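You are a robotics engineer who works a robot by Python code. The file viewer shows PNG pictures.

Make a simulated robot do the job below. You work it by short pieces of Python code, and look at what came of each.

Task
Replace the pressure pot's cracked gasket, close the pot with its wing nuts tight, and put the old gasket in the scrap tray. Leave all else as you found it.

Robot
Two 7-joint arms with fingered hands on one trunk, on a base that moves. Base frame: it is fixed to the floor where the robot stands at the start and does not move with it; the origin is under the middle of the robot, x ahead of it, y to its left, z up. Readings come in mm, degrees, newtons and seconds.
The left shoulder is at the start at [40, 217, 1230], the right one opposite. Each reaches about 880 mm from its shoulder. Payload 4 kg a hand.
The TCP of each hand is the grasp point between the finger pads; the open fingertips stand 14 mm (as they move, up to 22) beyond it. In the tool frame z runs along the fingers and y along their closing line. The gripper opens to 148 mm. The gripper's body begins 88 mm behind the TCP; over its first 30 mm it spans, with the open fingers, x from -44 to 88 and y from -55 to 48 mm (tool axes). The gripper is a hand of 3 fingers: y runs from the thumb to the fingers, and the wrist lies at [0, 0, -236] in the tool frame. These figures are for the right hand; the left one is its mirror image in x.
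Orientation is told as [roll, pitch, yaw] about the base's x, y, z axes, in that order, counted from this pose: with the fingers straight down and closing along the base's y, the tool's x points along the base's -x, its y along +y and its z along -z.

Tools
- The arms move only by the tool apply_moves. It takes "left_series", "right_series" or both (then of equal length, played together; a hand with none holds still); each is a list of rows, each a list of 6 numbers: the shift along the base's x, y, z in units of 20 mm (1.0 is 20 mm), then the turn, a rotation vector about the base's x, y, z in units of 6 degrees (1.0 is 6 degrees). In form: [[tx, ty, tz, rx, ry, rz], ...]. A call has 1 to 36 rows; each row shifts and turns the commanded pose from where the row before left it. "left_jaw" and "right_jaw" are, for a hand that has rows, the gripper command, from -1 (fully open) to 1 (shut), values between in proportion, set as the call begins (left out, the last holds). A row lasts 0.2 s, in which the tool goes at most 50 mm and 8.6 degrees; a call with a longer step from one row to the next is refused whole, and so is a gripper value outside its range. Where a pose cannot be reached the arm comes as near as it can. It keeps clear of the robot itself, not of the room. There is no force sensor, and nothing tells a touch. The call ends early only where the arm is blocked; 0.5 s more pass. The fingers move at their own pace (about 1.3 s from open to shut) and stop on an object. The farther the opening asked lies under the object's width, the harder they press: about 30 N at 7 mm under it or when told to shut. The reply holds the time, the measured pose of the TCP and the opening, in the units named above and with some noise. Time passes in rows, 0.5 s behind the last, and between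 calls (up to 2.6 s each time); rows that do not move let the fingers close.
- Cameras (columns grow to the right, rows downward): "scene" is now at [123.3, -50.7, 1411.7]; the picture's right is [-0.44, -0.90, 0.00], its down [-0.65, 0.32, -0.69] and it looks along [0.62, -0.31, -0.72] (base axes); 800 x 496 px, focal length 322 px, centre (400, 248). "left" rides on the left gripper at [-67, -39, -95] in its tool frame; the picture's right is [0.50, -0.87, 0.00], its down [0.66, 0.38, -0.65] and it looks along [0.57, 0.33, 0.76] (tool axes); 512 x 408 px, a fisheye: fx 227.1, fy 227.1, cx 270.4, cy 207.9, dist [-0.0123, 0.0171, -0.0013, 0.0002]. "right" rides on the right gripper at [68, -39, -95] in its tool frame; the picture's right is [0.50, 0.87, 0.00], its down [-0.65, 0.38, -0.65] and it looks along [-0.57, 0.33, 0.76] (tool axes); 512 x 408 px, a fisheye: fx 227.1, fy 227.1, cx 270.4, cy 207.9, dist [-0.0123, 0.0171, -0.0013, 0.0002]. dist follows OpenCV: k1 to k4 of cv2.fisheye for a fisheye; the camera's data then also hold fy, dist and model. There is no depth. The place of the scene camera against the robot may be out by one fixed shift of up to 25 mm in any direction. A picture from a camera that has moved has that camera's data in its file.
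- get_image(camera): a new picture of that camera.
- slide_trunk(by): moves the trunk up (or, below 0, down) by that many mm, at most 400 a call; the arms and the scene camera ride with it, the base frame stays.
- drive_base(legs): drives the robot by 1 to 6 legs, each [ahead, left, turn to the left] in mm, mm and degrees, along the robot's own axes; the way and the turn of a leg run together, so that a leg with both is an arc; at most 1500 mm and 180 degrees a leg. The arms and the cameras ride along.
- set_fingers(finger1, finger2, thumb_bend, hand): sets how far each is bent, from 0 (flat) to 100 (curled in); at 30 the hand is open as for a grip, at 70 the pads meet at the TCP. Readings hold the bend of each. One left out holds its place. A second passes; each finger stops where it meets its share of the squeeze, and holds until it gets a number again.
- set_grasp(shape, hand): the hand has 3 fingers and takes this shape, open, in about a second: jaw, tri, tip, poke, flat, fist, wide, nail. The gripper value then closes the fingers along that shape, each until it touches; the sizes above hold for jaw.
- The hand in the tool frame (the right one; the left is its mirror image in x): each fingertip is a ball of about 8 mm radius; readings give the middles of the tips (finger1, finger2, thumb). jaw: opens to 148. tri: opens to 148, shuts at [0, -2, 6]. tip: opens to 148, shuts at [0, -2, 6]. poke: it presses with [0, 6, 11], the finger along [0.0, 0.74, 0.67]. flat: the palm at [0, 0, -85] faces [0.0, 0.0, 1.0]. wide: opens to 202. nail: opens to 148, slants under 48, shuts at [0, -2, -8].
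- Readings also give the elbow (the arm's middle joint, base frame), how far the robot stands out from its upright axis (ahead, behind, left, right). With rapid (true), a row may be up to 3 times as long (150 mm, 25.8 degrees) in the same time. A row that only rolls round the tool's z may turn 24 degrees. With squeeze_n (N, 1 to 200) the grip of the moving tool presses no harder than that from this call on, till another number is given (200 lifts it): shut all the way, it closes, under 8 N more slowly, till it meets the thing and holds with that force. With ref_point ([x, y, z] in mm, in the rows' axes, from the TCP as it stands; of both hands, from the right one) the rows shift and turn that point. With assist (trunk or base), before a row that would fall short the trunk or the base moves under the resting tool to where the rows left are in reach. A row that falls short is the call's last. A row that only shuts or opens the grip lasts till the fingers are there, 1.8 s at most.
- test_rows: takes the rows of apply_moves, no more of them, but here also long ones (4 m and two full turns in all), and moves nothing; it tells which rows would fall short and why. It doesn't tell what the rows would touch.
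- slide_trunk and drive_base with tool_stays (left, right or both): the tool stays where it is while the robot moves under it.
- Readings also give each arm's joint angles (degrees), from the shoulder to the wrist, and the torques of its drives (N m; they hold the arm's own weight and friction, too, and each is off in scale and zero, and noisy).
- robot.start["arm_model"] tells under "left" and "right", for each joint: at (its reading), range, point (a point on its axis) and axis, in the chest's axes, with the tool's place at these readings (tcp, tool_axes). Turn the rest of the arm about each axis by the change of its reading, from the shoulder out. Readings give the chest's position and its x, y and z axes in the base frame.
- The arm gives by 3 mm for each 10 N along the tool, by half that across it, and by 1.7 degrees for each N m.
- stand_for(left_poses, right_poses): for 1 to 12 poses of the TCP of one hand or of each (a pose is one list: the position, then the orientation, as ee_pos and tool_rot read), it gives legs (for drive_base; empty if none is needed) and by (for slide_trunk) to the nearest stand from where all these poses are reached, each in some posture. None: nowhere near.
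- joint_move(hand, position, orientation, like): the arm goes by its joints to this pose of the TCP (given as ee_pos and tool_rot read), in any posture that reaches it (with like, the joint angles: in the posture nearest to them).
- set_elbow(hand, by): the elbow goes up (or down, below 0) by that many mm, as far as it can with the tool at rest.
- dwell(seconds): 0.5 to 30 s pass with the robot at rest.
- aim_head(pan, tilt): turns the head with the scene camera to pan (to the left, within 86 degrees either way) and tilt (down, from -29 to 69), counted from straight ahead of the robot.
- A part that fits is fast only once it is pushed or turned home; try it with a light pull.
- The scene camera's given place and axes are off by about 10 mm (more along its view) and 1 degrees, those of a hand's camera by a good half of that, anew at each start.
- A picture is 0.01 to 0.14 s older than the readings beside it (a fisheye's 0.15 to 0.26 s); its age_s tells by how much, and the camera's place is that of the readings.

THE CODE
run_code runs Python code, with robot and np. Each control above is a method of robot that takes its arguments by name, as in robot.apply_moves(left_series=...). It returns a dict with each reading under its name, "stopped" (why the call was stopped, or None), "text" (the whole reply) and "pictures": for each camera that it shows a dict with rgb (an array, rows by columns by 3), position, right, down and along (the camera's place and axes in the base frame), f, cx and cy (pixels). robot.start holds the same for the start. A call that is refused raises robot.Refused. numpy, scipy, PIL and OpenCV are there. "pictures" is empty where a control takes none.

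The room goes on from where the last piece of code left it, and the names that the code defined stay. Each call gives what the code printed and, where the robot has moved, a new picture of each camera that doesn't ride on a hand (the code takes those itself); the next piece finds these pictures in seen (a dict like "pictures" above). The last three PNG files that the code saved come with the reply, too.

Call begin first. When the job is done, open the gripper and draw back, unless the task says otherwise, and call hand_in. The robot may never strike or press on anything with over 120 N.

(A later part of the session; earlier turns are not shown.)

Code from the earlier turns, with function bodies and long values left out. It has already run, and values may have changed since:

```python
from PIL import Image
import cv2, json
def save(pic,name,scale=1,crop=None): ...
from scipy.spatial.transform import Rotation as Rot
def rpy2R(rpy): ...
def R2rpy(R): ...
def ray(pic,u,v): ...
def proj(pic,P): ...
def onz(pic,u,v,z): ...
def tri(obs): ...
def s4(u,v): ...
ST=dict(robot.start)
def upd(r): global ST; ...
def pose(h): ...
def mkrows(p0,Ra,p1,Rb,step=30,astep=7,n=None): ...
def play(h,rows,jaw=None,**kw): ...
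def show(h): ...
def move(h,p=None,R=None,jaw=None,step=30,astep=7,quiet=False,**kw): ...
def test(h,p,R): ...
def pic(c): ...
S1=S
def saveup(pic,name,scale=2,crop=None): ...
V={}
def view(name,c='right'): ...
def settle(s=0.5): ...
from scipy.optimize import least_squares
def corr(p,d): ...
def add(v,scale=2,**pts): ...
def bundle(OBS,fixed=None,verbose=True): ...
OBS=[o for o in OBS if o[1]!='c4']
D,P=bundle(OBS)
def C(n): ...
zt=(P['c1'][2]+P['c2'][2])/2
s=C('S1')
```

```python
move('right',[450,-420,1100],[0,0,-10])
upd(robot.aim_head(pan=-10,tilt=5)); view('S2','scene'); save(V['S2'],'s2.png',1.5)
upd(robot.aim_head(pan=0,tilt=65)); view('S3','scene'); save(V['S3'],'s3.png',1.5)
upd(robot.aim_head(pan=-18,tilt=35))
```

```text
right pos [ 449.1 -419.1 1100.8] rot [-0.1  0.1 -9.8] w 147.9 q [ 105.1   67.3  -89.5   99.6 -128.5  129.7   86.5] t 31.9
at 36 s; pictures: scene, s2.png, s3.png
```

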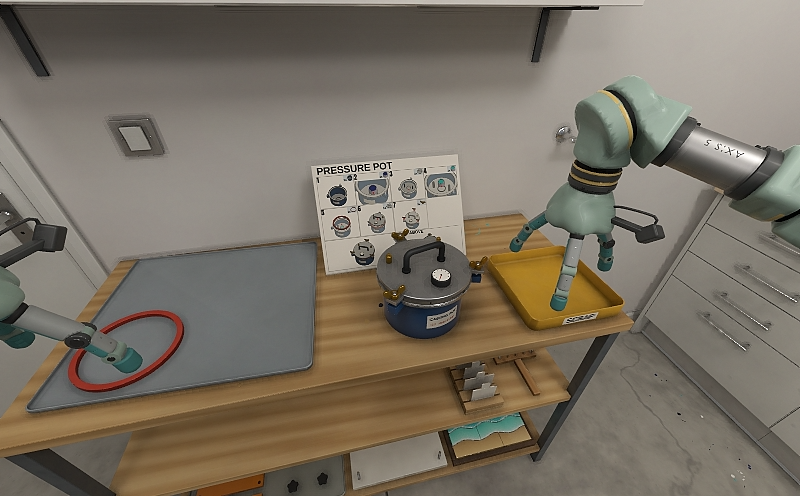

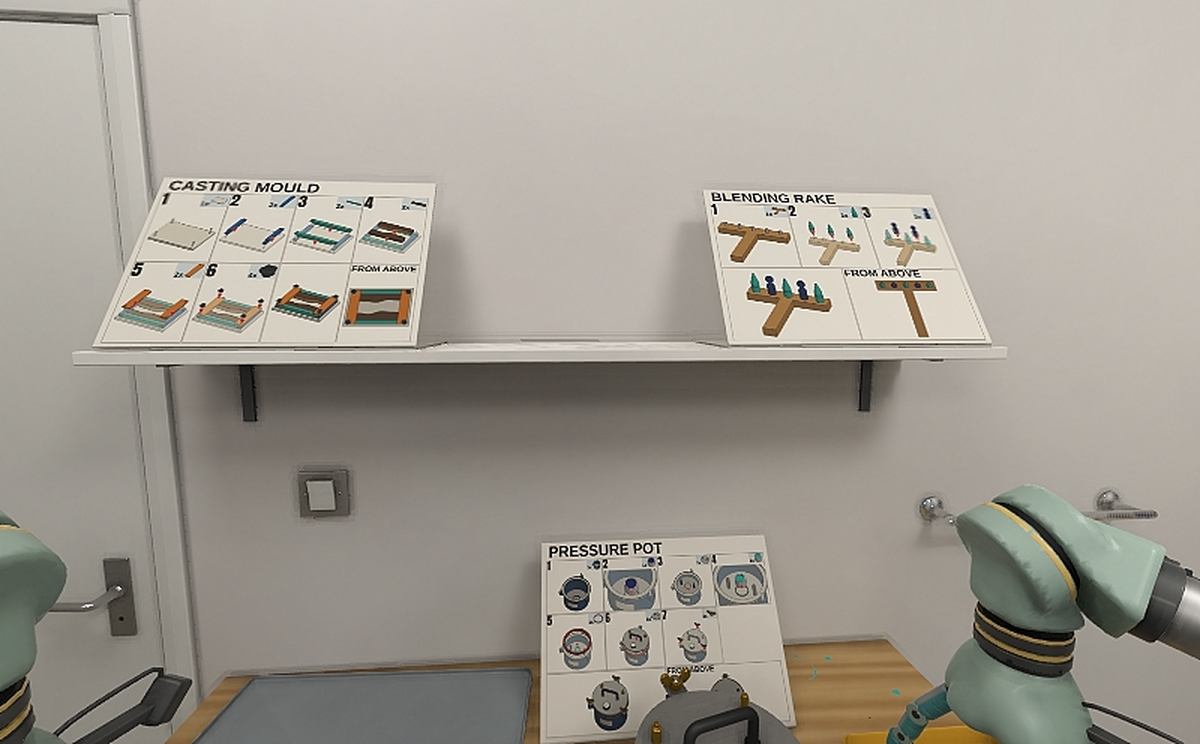

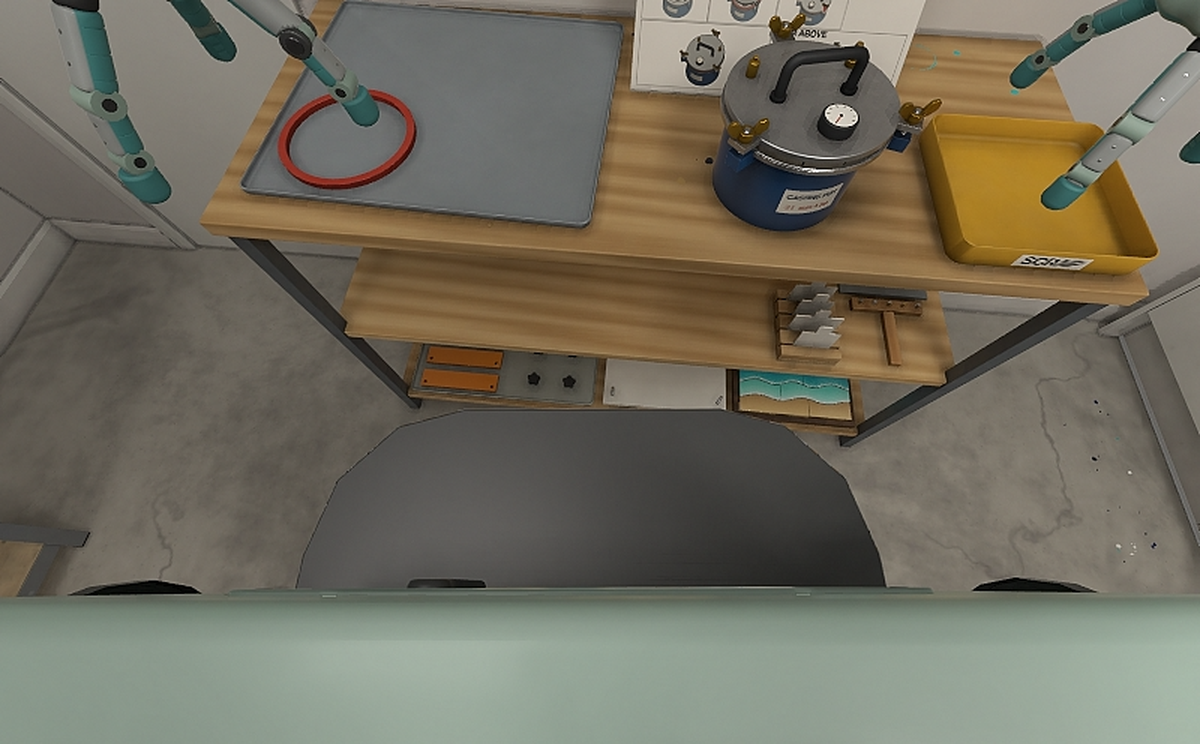

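```python
print(tri([(C('S2'),1007/1.5,358/1.5),(C('S1'),641,7)]))
print(V['S2']['position'],V['S1']['position'])
s=C('S2')
for uv in[(74,365),(1007,358)]:
    o,d=ray(s,uv[0]/1.5,uv[1]/1.5)
    for y in ([533] if uv[0]<500 else [-750]): print(o+d*(y-o[1])/d[1])
s=C('S3')
print('legs',onz(s,415/1.5,408/1.5,0),onz(s,845/1.5,445/1.5,0))
print('edge',onz(s,203/1.5,225/1.5,835),onz(s,1148/1.5,292/1.5,835))
r=robot.stand_for(right_poses=[[776,-249,1040,0,0,0],[776,-249,985,0,0,180],[582,-174,985,0,0,0],[614,-378,985,0,0,0],[640,-600,950,0,0,0]],left_poses=[[700,320,850,0,0,0],[640,-180,1020,0,0,0]])
print(r['text'])
```

```text
(array([ 745.1, -739.1, 1448.6]), [0.5, 0.5])
[ 155.7  -23.9 1499.4] [ 140.   -38.7 1433.9]
[ 877.1  533.  1441.9]
[ 753.5 -750.  1448. ]
legs [594.7 557.9   0. ] [ 482.6 -722.9    0. ]
edge [574.9 566.4 835. ] [ 463.7 -738.6  835. ]
legs: [[225.0, -75.0, 0.0]]
by: 0.0
at 36 s; pictures: scene
```

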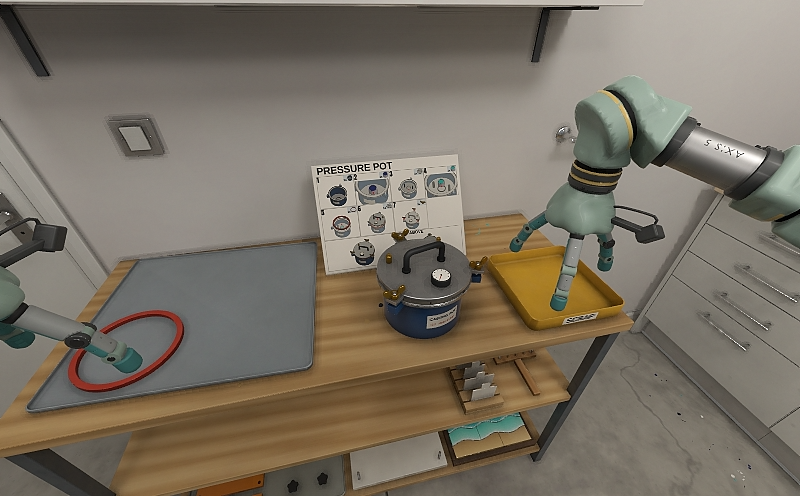

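```python
r=upd(robot.drive_base(legs=[[195,-75,0]])); print(r['text'])
upd(robot.aim_head(pan=-20,tilt=45))
```

```text
t: 38.9
left_ee_pos: [613.8, 172.0, 1149.7]
left_tool_rot: [0.2, 0.1, -0.1]
left_grip_width: 148.0
left_shape: jaw
left_bend: [30.0, 30.0, 30.0]
left_fingertips: [[-70.5, 41.1, 6.1], [71.2, 41.7, 6.4], [-0.5, -82.3, 6.1]]
left_joint angles: [115.7, 51.0, -93.7, 113.6, -110.7, 121.9, -68.4]
left_joint torques: [13.09, -5.0, 4.45, -1.94, -0.07, -0.31, -0.06]
left_elbow: [464.2, 407.9, 1337.8]
right_ee_pos: [639.2, -493.7, 1102.4]
right_tool_rot: [0.0, 0.1, -10.2]
right_grip_width: 147.9
right_shape: jaw
right_bend: [30.0, 30.0, 30.0]
right_fingertips: [[71.1, 41.2, 6.6], [-71.4, 40.7, 6.5], [0.2, -82.9, 6.6]]
right_joint angles: [105.0, 67.3, -89.4, 99.8, -128.5, 129.6, 86.7]
right_joint torques: [11.12, -3.88, 5.77, -0.07, 0.08, -0.07, -0.01]
right_elbow: [393.2, -615.1, 1271.8]
trunk travel left (down, up): [-398.0, 108.0]
robot x, y, heading: [194.4, -75.1, -0.6]
stands out: [536.0, 276.0, 548.0, 609.0]
chest position: [196.8, -73.7, 1226.6]
chest axes: [[1.0, -0.0039, -0.0031], [0.0039, 1.0, 0.0004], [0.0031, -0.0004, 1.0]]
head pan, tilt: [-17.9, 35.0]
at 40 s; pictures: scene
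```

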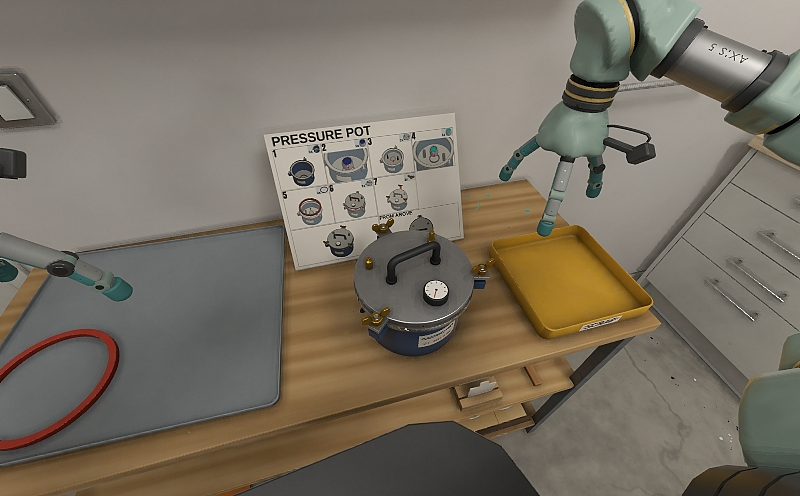

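```python
def go(h,p=None,R=None,tol=0.7,it=2,**kw):
    p0,Ra=pose(h)
    if p is None:p=p0
    if R is None:R=Ra
    elif np.shape(R)==(3,): R=rpy2R(R)
    q=kw.pop('quiet',False)
    r=move(h,p,R,quiet=True,**kw)
    kw.pop('jaw',None)
    for i in range(it):
        if r.get('stopped'): break
        p0,Ra=pose(h); e=np.linalg.norm(p0-p); a=np.linalg.norm(Rot.from_matrix(R@Ra.T).as_rotvec(degrees=True))
        if e>12 or a>8: print('FAR OFF',e,a); break
        if e<tol and a<0.5: break
        r=move(h,p,R,quiet=True,**kw)
    if not q: show(h)
    return r
print(test('left',[560,-110,1060],[0,0,150]))
go('left',[580,60,1100],[0,0,80])
go('left',[560,-110,1060],[0,0,150]); settle(); view('b1','left')
go('left',[555,-120,1010],[0,0,150]); settle(); view('b2','left')
saveup(V['b1'],'b1.png',2); saveup(V['b2'],'b2.png',2)
u,v=proj(V['b2'],P['L'])[0]; saveup(V['b2'],'b2c.png',8,(int(u-60),int(v-50),int(u+60),int(v+50)))
```

```text
every row is in reach
left fingertips at the last pose, as now bent (base frame): [[477.0, -109.0, 1056.0], [599.0, -180.0, 1056.0], [600.0, -38.0, 1057.0]]
left pos [ 579.9   61.  1100.4] rot [ 0.2  0.  79.9] w 148.0 q [  99.1   36.2  -78.4  122.8 -118.   124.4   35.4] t 45.0
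left pos [ 559.7 -111.2 1060.7] rot [  0.1   0.  149.7] w 148.0 q [  86.8    6.9  -73.9  112.9 -136.4  133.7  116.4] t 48.9
left pos [ 555.3 -120.  1009.3] rot [  0.    0.  149.7] w 148.0 q [  81.4    6.1  -78.1  113.8 -140.9  130.   119.3] t 51.4
at 52 s; pictures: scene, b1.png, b2.png, b2c.png
```

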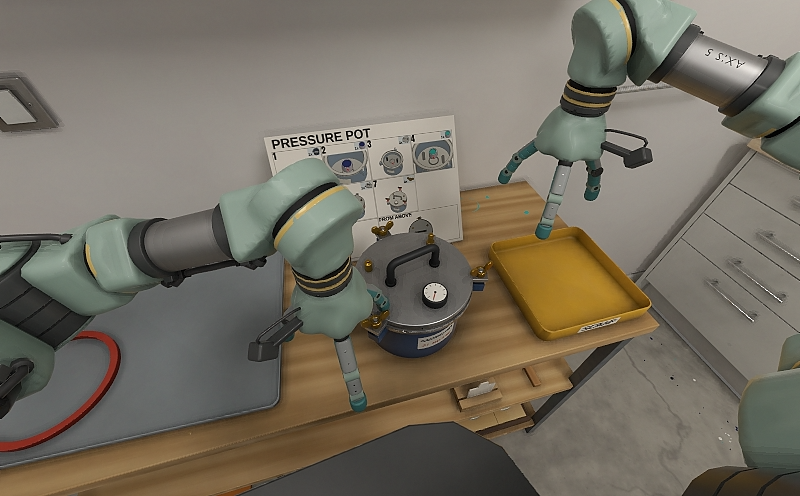

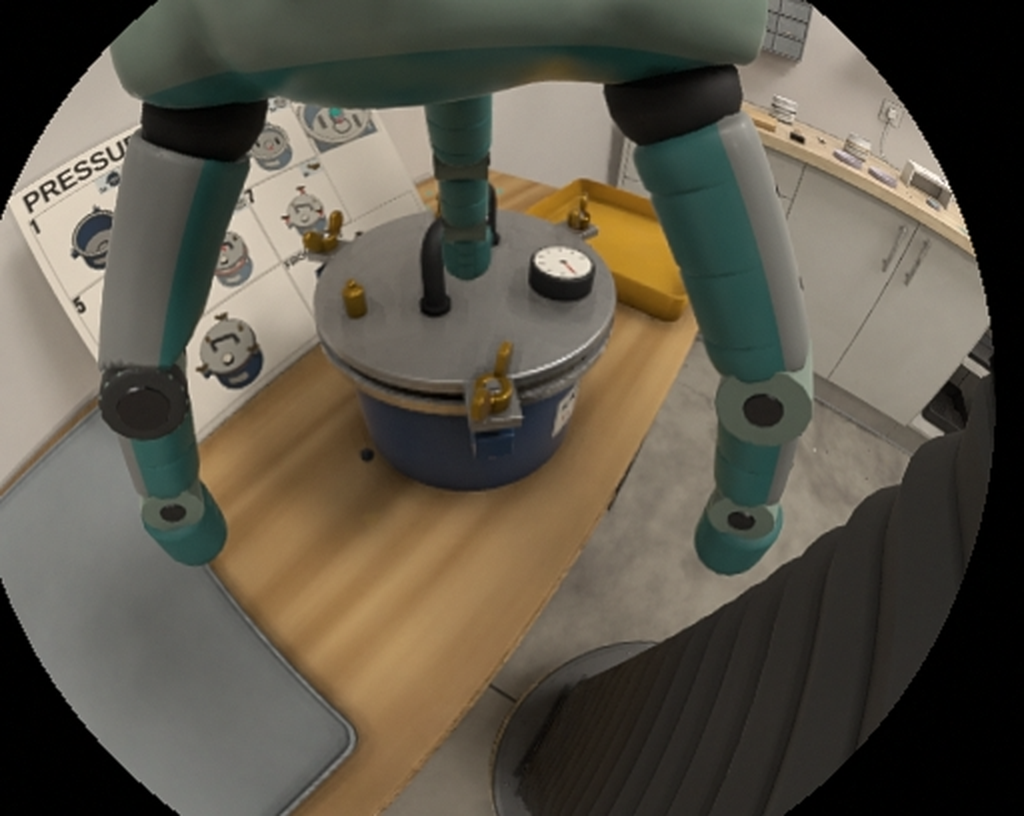

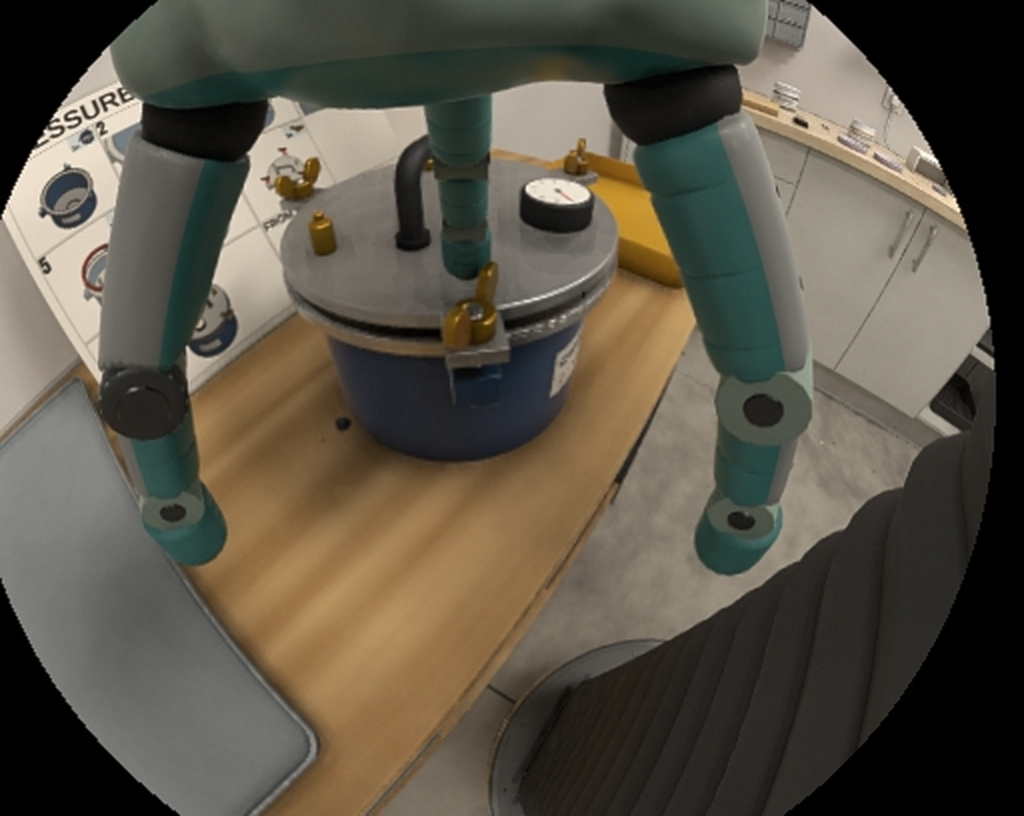

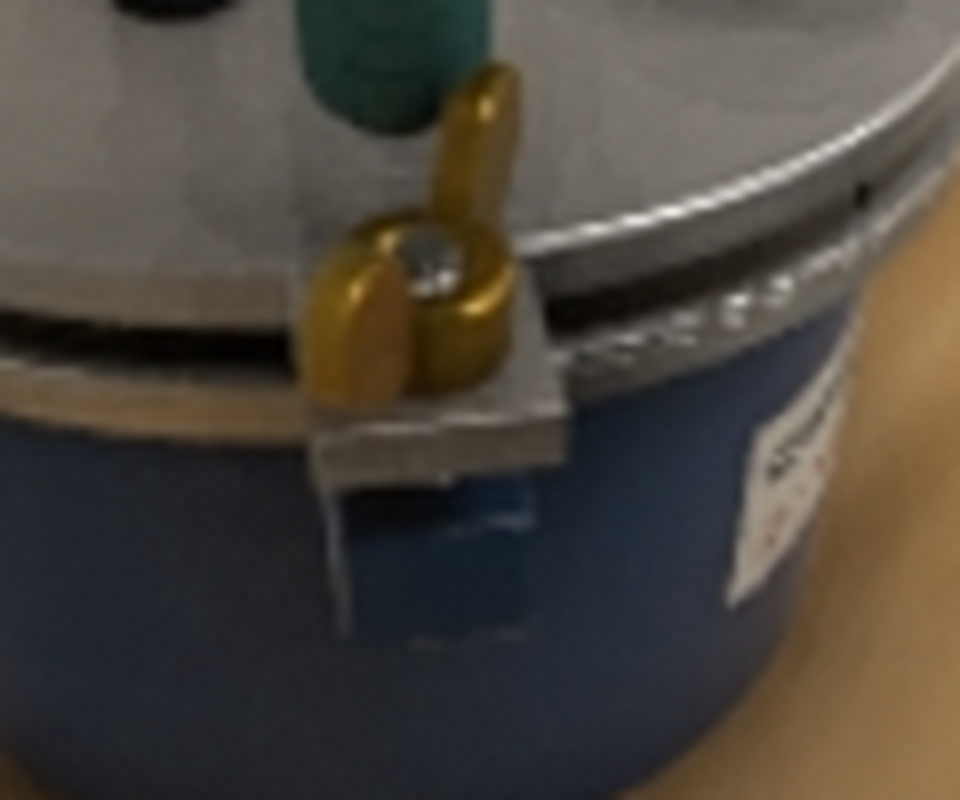

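```python
go('left',[515,-130,1030],[0,0,175])
go('left',[515,-140,1015],[0,0,195]); settle(); view('b3','left')
go('left',[560,-150,1075],[0,0,195]); settle(); view('b4','left')
go('left',[625,-195,1085],[0,0,150]); settle(); view('b5','left')
def zoom(n,Pt,name,w=60,h=50,sc=8,rot=True,marks=None):
    p=C(n); u,v=proj(p,Pt)[0]; x0,y0=int(u-w),int(v-h)
    im=Image.fromarray(p['rgb']).crop((x0,y0,x0+2*w,y0+2*h)).resize((2*w*sc,2*h*sc),Image.BICUBIC)
    a=np.array(im)
    if marks is not None:
        for q in proj(p,np.array(marks,float)): cv2.circle(a,(int((q[0]-x0)*sc),int((q[1]-y0)*sc)),2,(255,0,255),-1)
    if name: Image.fromarray(a).save(name); print(name,n if isinstance(n,str) else '','origin',x0,y0,'scale',sc)
    return a
for n in['b3','b4','b5']: zoom(n,P['L'],n+'.png')
```

```text
left pos [ 515.6 -128.8 1030.2] rot [ -0.1   0.  175. ] w 148.0 q [  81.     1.9  -74.3  118.4 -143.4  137.9  147.9] t 54.2
left pos [ 513.9 -138.5 1015. ] rot [   0.4   -0.2 -165. ] w 148.0 q [  77.1    0.5  -73.7  117.8 -149.9  141.7  164.7] t 56.5
left pos [ 560.9 -148.3 1076.4] rot [  -0.1    0.2 -164.9] w 148.0 q [  86.4   -0.1  -70.5  106.4 -143.8  141.9  156. ] t 59.2
left pos [ 625.8 -194.6 1085.8] rot [  0.1   0.1 150.2] w 148.0 q [  95.    -4.8  -79.2   84.9 -130.3  125.2  106.9] t 62.6
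b3.png b3 origin 194 191 scale 8
b4.png b4 origin 191 110 scale 8
b5.png b5 origin 180 36 scale 8
at 63 s; pictures: scene, b3.png, b4.png, b5.png
```

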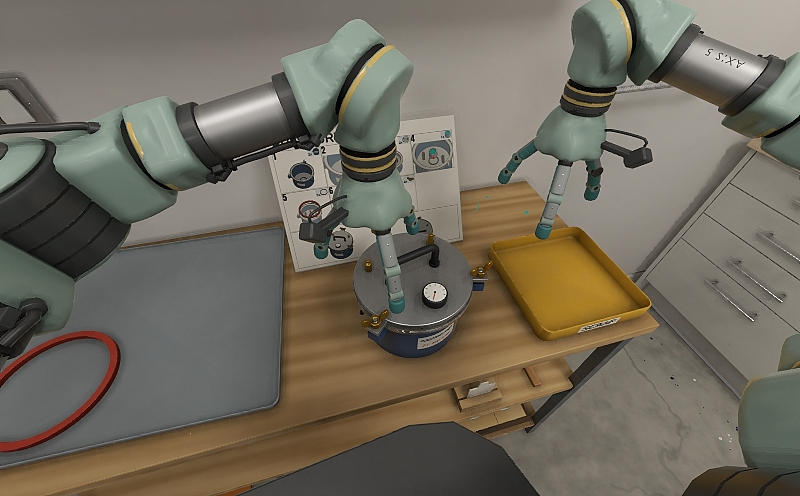

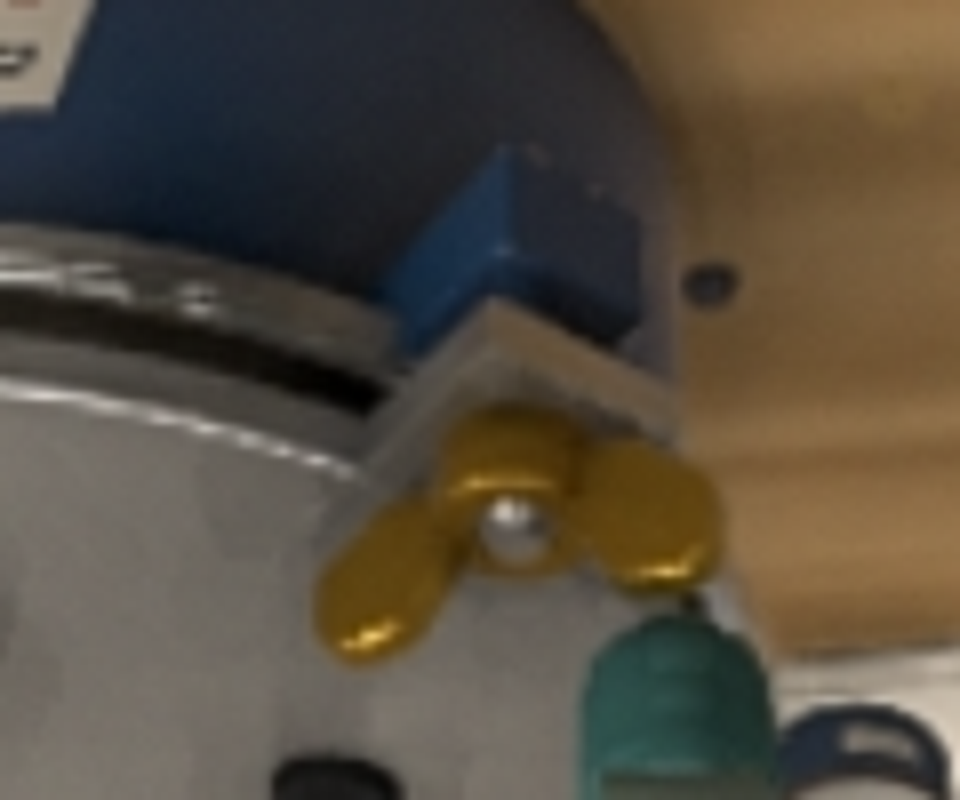

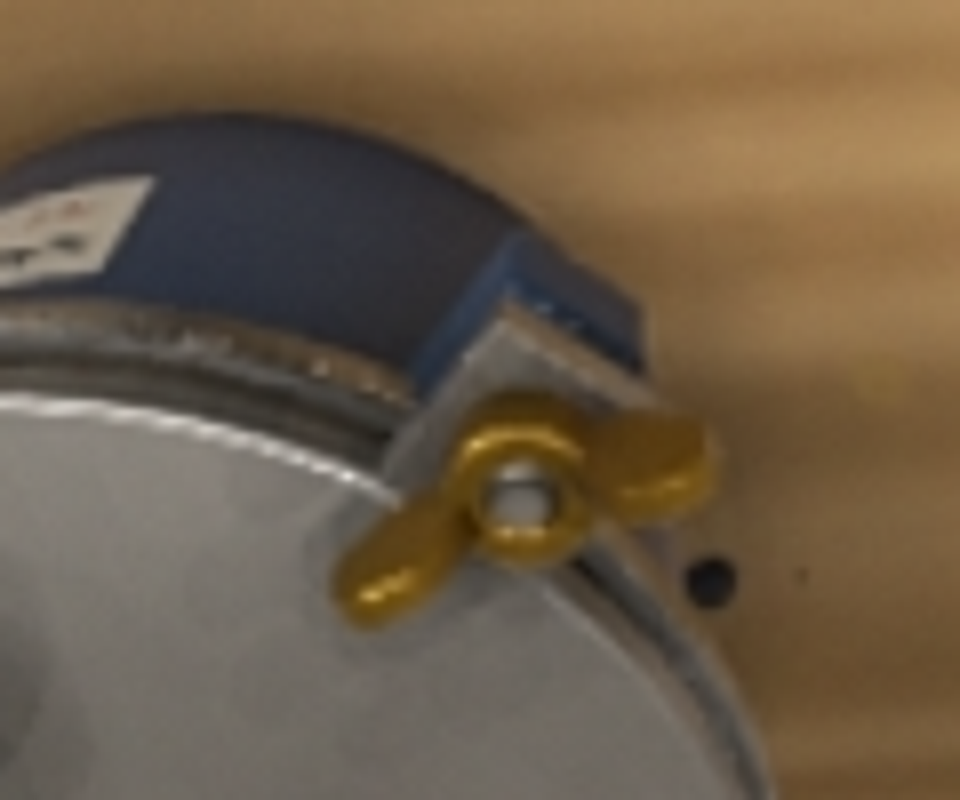

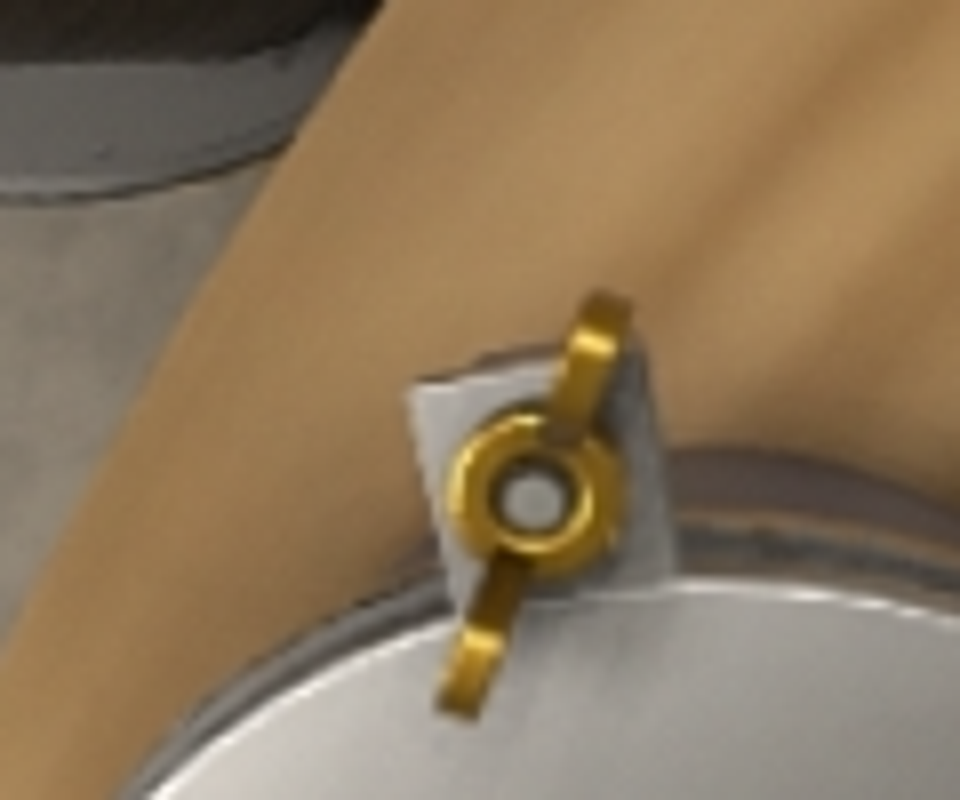

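```python
go('left',[600,-50,1100],[0,0,120]); settle(); view('b6','left')
go('left',[600,170,1100],[0,0,90],it=0)
go('right',[640,-360,1085],[0,0,60]); settle(); view('c1')
go('right',[770,-260,1075],[0,0,60]); settle(); view('c2')
go('right',[775,-250,1075],[0,0,150]); settle(); view('c3')
go('right',[740,-250,1085],[0,0,-30]); settle(); view('c4')
go('right',[600,-230,1085],[0,0,-30]); settle(); view('c5')
go('right',[600,-370,1075],[0,0,-40]); settle(); view('c6')
from PIL import ImageDraw
def montage(items,name,w=16,sc=7,cols=6):
    T=2*w*sc; rows=(len(items)+cols-1)//cols; M=Image.new('RGB',(cols*T,rows*T)); info=[]
    for i,(n,k,Pt) in enumerate(items):
        p=C(n); u,v=proj(p,Pt)[0]; x0,y0=int(round(u))-w,int(round(v))-w
        im=Image.fromarray(p['rgb']).crop((x0,y0,x0+2*w,y0+2*w)).resize((T,T),Image.BICUBIC)
        d=ImageDraw.Draw(im); d.text((2,2),f'{i} {n} {k}',fill=(255,255,0))
        a,b=(u-x0)*sc,(v-y0)*sc; d.ellipse((a-1.5,b-1.5,a+1.5,b+1.5),fill=(255,0,255))
        X,Y=(i%cols)*T,(i//cols)*T; M.paste(im,(X,Y)); info.append((n,k,x0,y0,X,Y,sc))
    M.save(name); return info
def visible(n,Pt):
    u,v=proj(C(n),Pt)[0]; return 20<u<492 and 10<v<340 and np.hypot(u-270,v-208)<240
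I1=montage([(n,k,P[k]) for n in['b1','b2','b3','b4','b5','b6'] for k in 'LRBG' if visible(n,P[k])],'m1.png')
I2=montage([(n,k,P[k]) for n in['c1','c2','c3','c4','c5','c6'] for k in 'LRBG' if visible(n,P[k])],'m2.png')
```

```text
left pos [ 599.   -49.7 1099.4] rot [  0.1  -0.5 119.6] w 148.0 q [  98.2   18.   -80.1  110.7 -120.7  122.8   81.6] t 66.0
left pos [ 602.   170.9 1101.1] rot [ 0.3  0.6 90.2] w 148.0 q [ 105.2   53.4  -88.6  120.5 -115.3  119.1   28.2] t 68.6
right pos [ 640.6 -359.2 1086.4] rot [-0.4  0.1 60.5] w 147.9 q [ 103.    55.1  -90.4  111.8 -120.3  119.2   46.2] t 73.3
right pos [ 769.4 -260.2 1074.9] rot [ 0.1 -0.2 59.9] w 147.9 q [  99.7   30.3  -92.1   79.2 -120.7  115.4   40.4] t 75.5
right pos [ 775.  -249.1 1075.2] rot [ -0.2   0.1 149.8] w 147.9 q [ 104.9   27.8 -101.8   77.  -110.4  106.8  -46.3] t 80.0
right pos [ 739.3 -250.  1084.8] rot [  0.3  -0.3 -29.8] w 147.9 q [  94.5   32.1  -80.1   87.9 -132.4  127.5  130.6] t 87.4
right pos [ 601.3 -229.5 1084.1] rot [  0.2  -0.1 -29.7] w 147.9 q [  90.1   37.8  -71.5  120.9 -130.2  133.8  154.3] t 90.6
right pos [ 601.1 -370.  1075.5] rot [  0.2  -0.3 -40. ] w 147.9 q [  89.6   59.5  -72.8  120.5 -130.2  131.8  143.5] t 94.0
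at 95 s; pictures: scene, m1.png, m2.png
```

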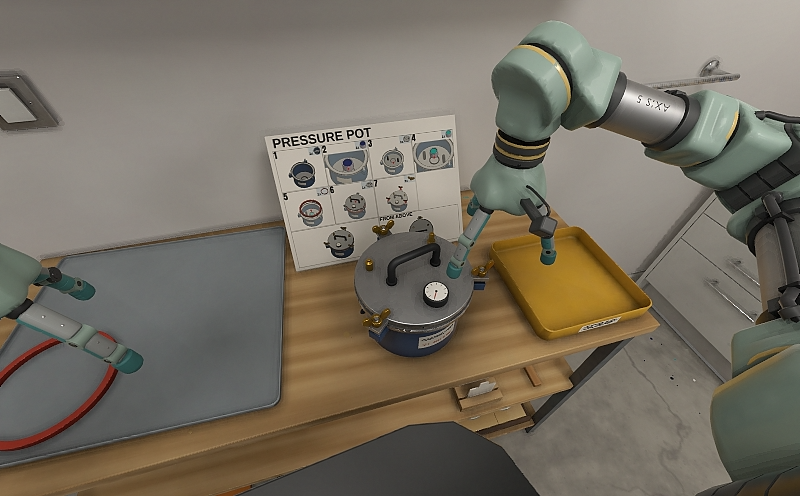

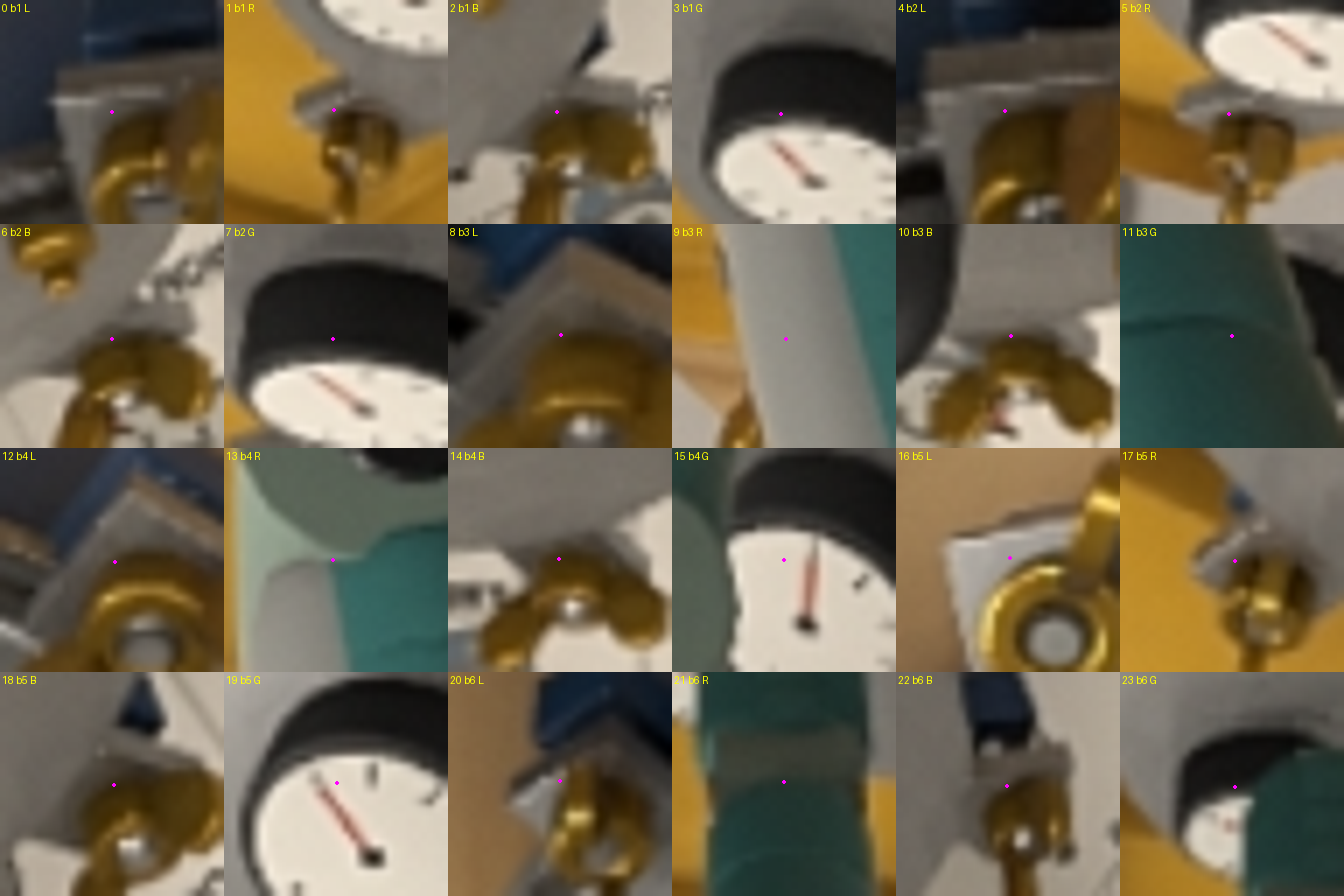

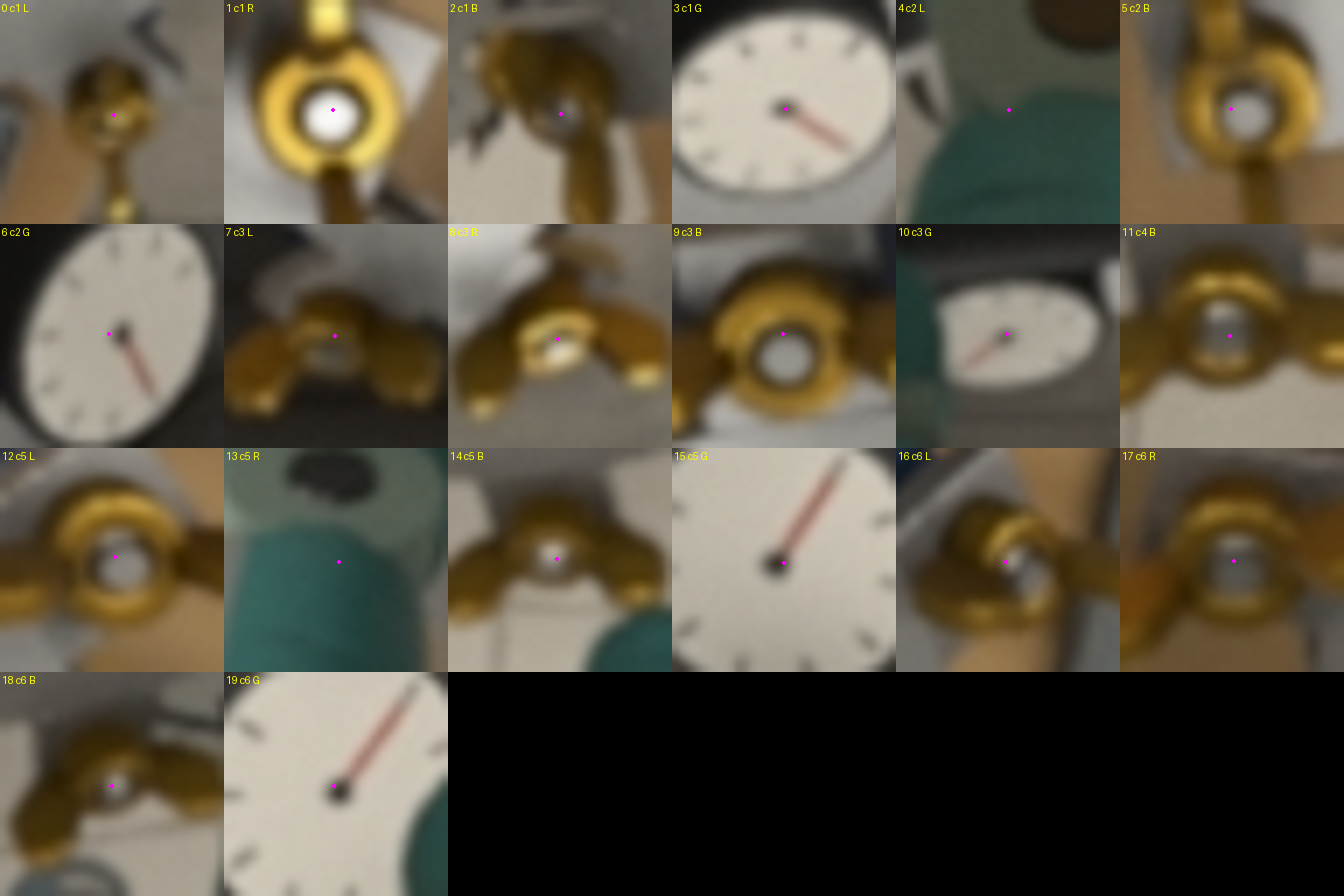

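```python
def pick(info,d,suffix=''):
    for i,(x,y) in d.items():
        n,k,x0,y0,X,Y,sc=info[i]; OBS.append((n,k+suffix,x0+(x-X)/sc,y0+(y-Y)/sc))
pick(I1,{0:(153,203),3:(814,181),7:(364,409),5:(1236,166),2:(573,171),6:(124,403),10:(1021,398),12:(147,651),14:(572,612),15:(806,624),16:(1055,640),18:(136,853),19:(372,858),22:(1024,843)},'2')
pick(I2,{1:(330,117),2:(560,118),3:(786,109),5:(1247,116),6:(123,334),7:(335,353),8:(561,350),9:(787,359),10:(1005,336),11:(1224,336),12:(122,568),14:(553,562),15:(776,565),17:(1236,568),18:(114,790),19:(339,791),16:(1025,577)},'2')
OBS.append(('b3','L2',194+516/8,191+535/8))
OBS.append(('b2','L2',0,0)); OBS.pop()
D,P=bundle(OBS)
for a,b in('LR','RB','BL'): print(a,b,np.linalg.norm(P[a+'2']-P[b+'2']))
def z8(n,x,y):
    o={'b3':(194,191),'b4':(191,110),'b5':(180,36)}[n]; return (C(n),o[0]+x/8,o[1]+y/8)
print('ear corner top',tri([z8('b3',503,350),z8('b4',507,316),z8('b5',412,392)]))
print('ear corner bottom',tri([z8('b3',495,298),z8('b4',508,295)]))
print('wing tops',tri([z8('b3',365,650),z8('b4',375,603),z8('b5',483,642)]),tri([z8('b3',665,585),z8('b4',668,492),z8('b5',590,345)]))
for xy in[(456,717),(608,292),(450,495),(625,495),(495,497),(575,497),(437,712),(478,722)]: print(xy,onz(*z8('b5',*xy),P['L2'][2]+(4 if xy[1]>600 or xy[1]<300 else 0))-P['L2'])
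```

```text
rms 0.5509155681848157
('a1', 'L') [-1.5 -1.7]
('a3', 'B') [-0.7 -2.2]
('a5', 'R') [-1.1  0.2]
('a5', 'G') [-1.2 -0.4]
('a5', 'c1') [-0.  -1.2]
('a6', 'c1') [0.5 1. ]
('b2', 'R2') [1.9 0.5]
('b3', 'B2') [ 0.4 -1.2]
left [-5.54, -4.55, -2.02, 0.6, -0.01, -0.4]
right [-1.15, -1.34, -2.08, -0.41, -0.03, 0.81]
scene [5.26, -2.45, -6.09, -0.74, -0.12, -0.27]
B [ 775.8 -248.7  987. ]
B2 [ 774.  -249.3  989.7]
G [ 590.2 -277.5 1001.4]
G2 [ 590.2 -278.1 1002.8]
L [ 582.7 -174.5  984.3]
L2 [ 583.  -175.2  989.3]
R [ 614.  -378.2  987.2]
R2 [ 613.8 -378.1  989.3]
c1 [862.9 -55.1 834.7]
c2 [ 815.9 -474.3  846. ]
c3 [1015.6  -68.7 1099.4]
L R 205.17386164085676
R B 205.46390727455963
B L 204.80045826354277
ear corner top (array([ 565.7, -172.9,  977.6]), [0.8, 1.4, 1.1])
ear corner bottom (array([ 563.9, -172.7,  972.5]), [0.4, 0.4])
wing tops (array([ 585.3, -191.5, 1000.3]), [1.5, 1.3, 2.6]) (array([ 579.8, -157.4, 1000.7]), [1.2, 1.0, 0.9])
(456, 717) [  4.4 -24.9   4. ]
(608, 292) [-3.7 23.1  4. ]
(450, 495) [-7.4 -4.2  0. ]
(625, 495) [8.4 4.4 0. ]
(495, 497) [-3.2 -2.2  0. ]
(575, 497) [4.1 1.7 0. ]
(437, 712) [  2.4 -25.3   4. ]
(478, 722) [  6.8 -24.3   4. ]
at 95 s; pictures: none, as the robot has not moved
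```

```python
go('right',[560,-450,1100],[0,0,0],it=0)
Z=[[0,0,0,0,0,0]]
def grip(h,v,n=1,**kw):
    r=play(h,Z*n,v,**kw); print(h,'jaw',v,'w',ST[h+'_grip_width'],'bend',ST[h+'_bend'],'tips',ST[h+'_fingertips']); return r
def t2w(p,pts): return p['tp']+np.atleast_2d(pts)@p['tR'].T
def tipsview(name,h='right',sc=2,out=None):
    p=view(name,h); a=cv2.resize(p['rgb'],None,fx=sc,fy=sc,interpolation=cv2.INTER_CUBIC); c=C(name)
    for t in t2w(p,ST[h+'_fingertips']):
        d=t-c['position']; d/=np.linalg.norm(d); e1=np.cross(d,[1,0.3,0.2]); e1/=np.linalg.norm(e1); e2=np.cross(d,e1)
        an=np.linspace(0,2*np.pi,24); pts=t+8*(np.outer(np.cos(an),e1)+np.outer(np.sin(an),e2))
        for q in proj(c,pts): cv2.circle(a,(int(q[0]*sc),int(q[1]*sc)),1,(255,0,255),-1)
    Image.fromarray(a).save(out or name+'.png')
tipsview('t0')
for v in[0,0.4,0.6,0.7]: grip('right',v)
tipsview('t1')
for v in[0.8,0.9,1]: grip('right',v,squeeze_n=10)
tipsview('t2')
```

```text
right pos [ 559.4 -450.9 1099.3] rot [-0.2  0.3 -0.3] w 147.9 q [  99.8   73.7  -80.2  121.4 -126.2  132.8   90.7] t 96.8
right jaw 0 w 73.8 bend [50.0, 50.0, 50.0] tips [[37.5, 21.8, 5.5], [-38.1, 22.8, 6.5], [0.5, -45.3, 5.9]]
right jaw 0.4 w 44.7 bend [59.0, 59.0, 58.0] tips [[24.9, 15.1, 6.2], [-25.0, 15.0, 6.1], [0.4, -30.1, 5.5]]
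right jaw 0.6 w 28.9 bend [66.0, 66.0, 63.0] tips [[15.5, 7.4, 3.7], [-14.9, 7.7, 2.9], [0.2, -19.1, 4.5]]
right jaw 0.7 w 20.4 bend [67.0, 67.0, 64.0] tips [[14.0, 6.9, 4.4], [-13.3, 7.7, 5.0], [0.1, -17.6, 5.7]]
right jaw 0.8 w 15.0 bend [66.0, 66.0, 66.0] tips [[11.9, 8.0, 5.4], [-13.4, 7.6, 5.6], [-0.4, -15.8, 6.6]]
right jaw 0.9 w 7.3 bend [70.0, 70.0, 68.0] tips [[8.0, 4.1, 5.6], [-7.7, 5.1, 5.3], [0.2, -10.2, 5.3]]
right jaw 1 w 0.0 bend [70.0, 70.0, 70.0] tips [[6.0, 4.7, 6.9], [-5.9, 3.8, 6.3], [0.0, -5.8, 5.7]]
at 106 s; pictures: scene, t0.png, t1.png, t2.png
```

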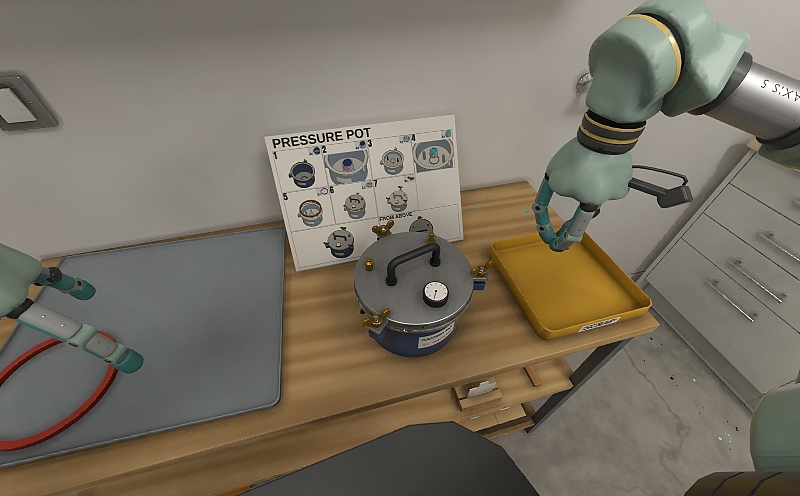

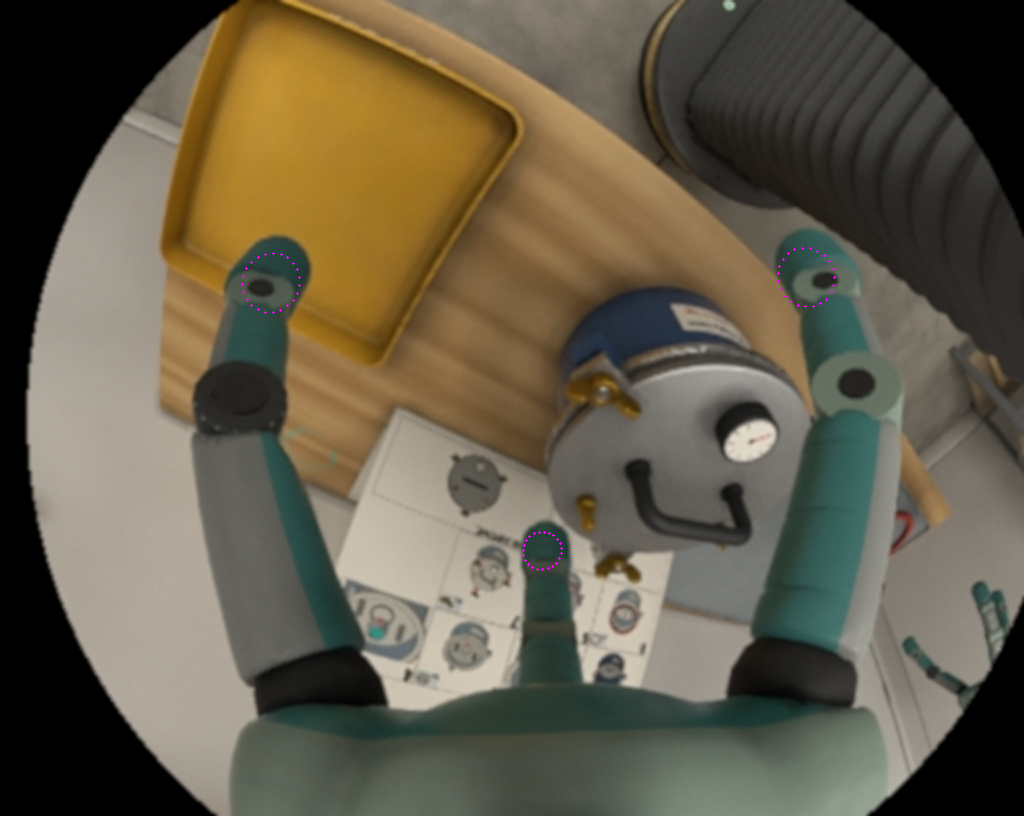

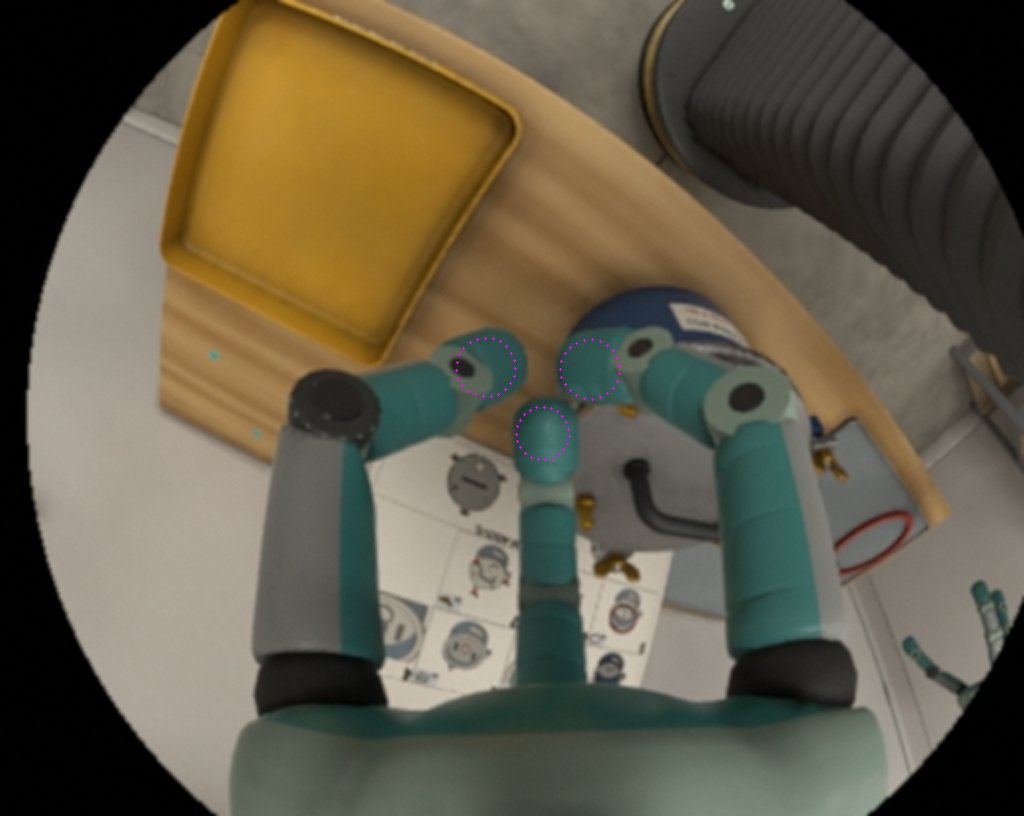

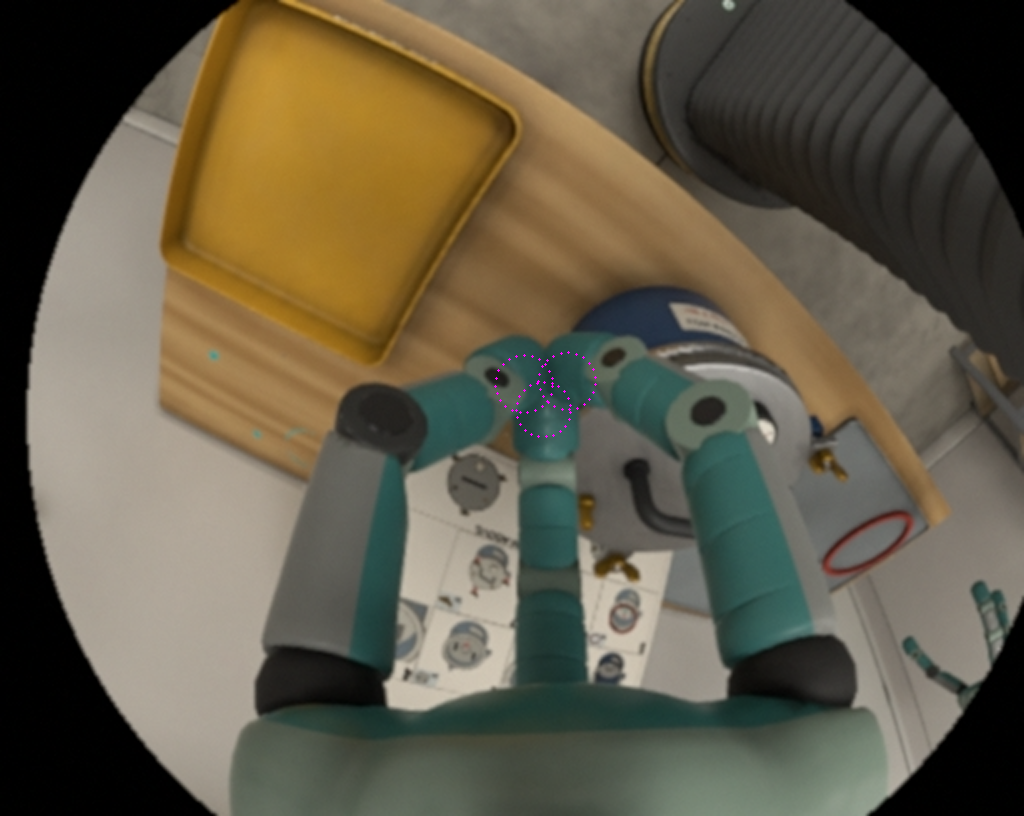

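```python
for v in[0.15,0.6,0.15]:
    grip('right',v,squeeze_n=200); settle(); print('   ',ST['right_grip_width'],ST['right_fingertips'],ST['right_joint torques'])
def ortho(n,c,z,half=40,sc=6,img=None):
    p=C(n) if isinstance(n,str) else n
    N=int(2*half*sc); g=(np.arange(N)+0.5)/sc-half
    X=c[0]-g[:,None]+0*g[None,:]; Y=c[1]-g[None,:]+0*g[:,None]
    uv=proj(p,np.stack([X.ravel(),Y.ravel(),np.full(X.size,z)],1)).reshape(N,N,2).astype(np.float32)-0.5
    a=cv2.remap(p['rgb'],uv[...,0],uv[...,1],cv2.INTER_CUBIC)
    return a
def grid(a,half,sc,step=10):
    a=a.copy(); N=a.shape[0]
    for i in np.arange(-(half//step)*step,half+1,step):
        for j in np.arange(-(half//step)*step,half+1,step):
            cv2.circle(a,(int((i+half)*sc),int((j+half)*sc)),2 if(i==0 and j==0) else 1,(255,0,255),-1)
    return a
def sheet(ims,name,cols=3):
    ims=list(ims)
    while len(ims)%cols: ims.append(np.zeros_like(ims[0]))
    Image.fromarray(np.vstack([np.hstack(ims[i:i+cols]) for i in range(0,len(ims),cols)])).save(name)
sheet([grid(ortho(n,P[k],995,35,6),35,6) for n,k in[('b5','L2'),('c1','R2'),('c2','B2'),('c5','L2'),('c6','R2'),('c3','B2')]],'o.png')
```

```text
right jaw 0.15 w 62.1 bend [53.0, 53.0, 53.0] tips [[33.5, 19.6, 6.5], [-34.5, 19.8, 5.5], [0.4, -38.7, 5.8]]
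    62.2 [[33.5, 19.6, 6.5], [-34.7, 19.9, 5.8], [0.4, -38.7, 5.8]] [9.2, -2.15, 5.44, -0.17, 0.11, 0.06, 0.03]
right jaw 0.6 w 28.8 bend [63.0, 64.0, 62.0] tips [[18.2, 9.8, 4.4], [-18.2, 10.0, 4.5], [-0.1, -21.6, 4.7]]
    29.1 [[20.0, 11.4, 5.9], [-18.6, 11.3, 6.6], [-0.3, -22.6, 5.5]] [9.17, -2.01, 5.41, -0.16, 0.12, 0.04, 0.04]
right jaw 0.15 w 62.1 bend [53.0, 53.0, 53.0] tips [[34.5, 20.4, 5.9], [-34.4, 20.2, 5.5], [0.2, -38.5, 5.9]]
    62.0 [[34.5, 20.4, 5.9], [-34.4, 20.2, 5.5], [0.2, -38.5, 5.9]] [9.17, -1.99, 5.34, -0.21, 0.1, 0.04, 0.04]
at 110 s; pictures: scene, o.png
```

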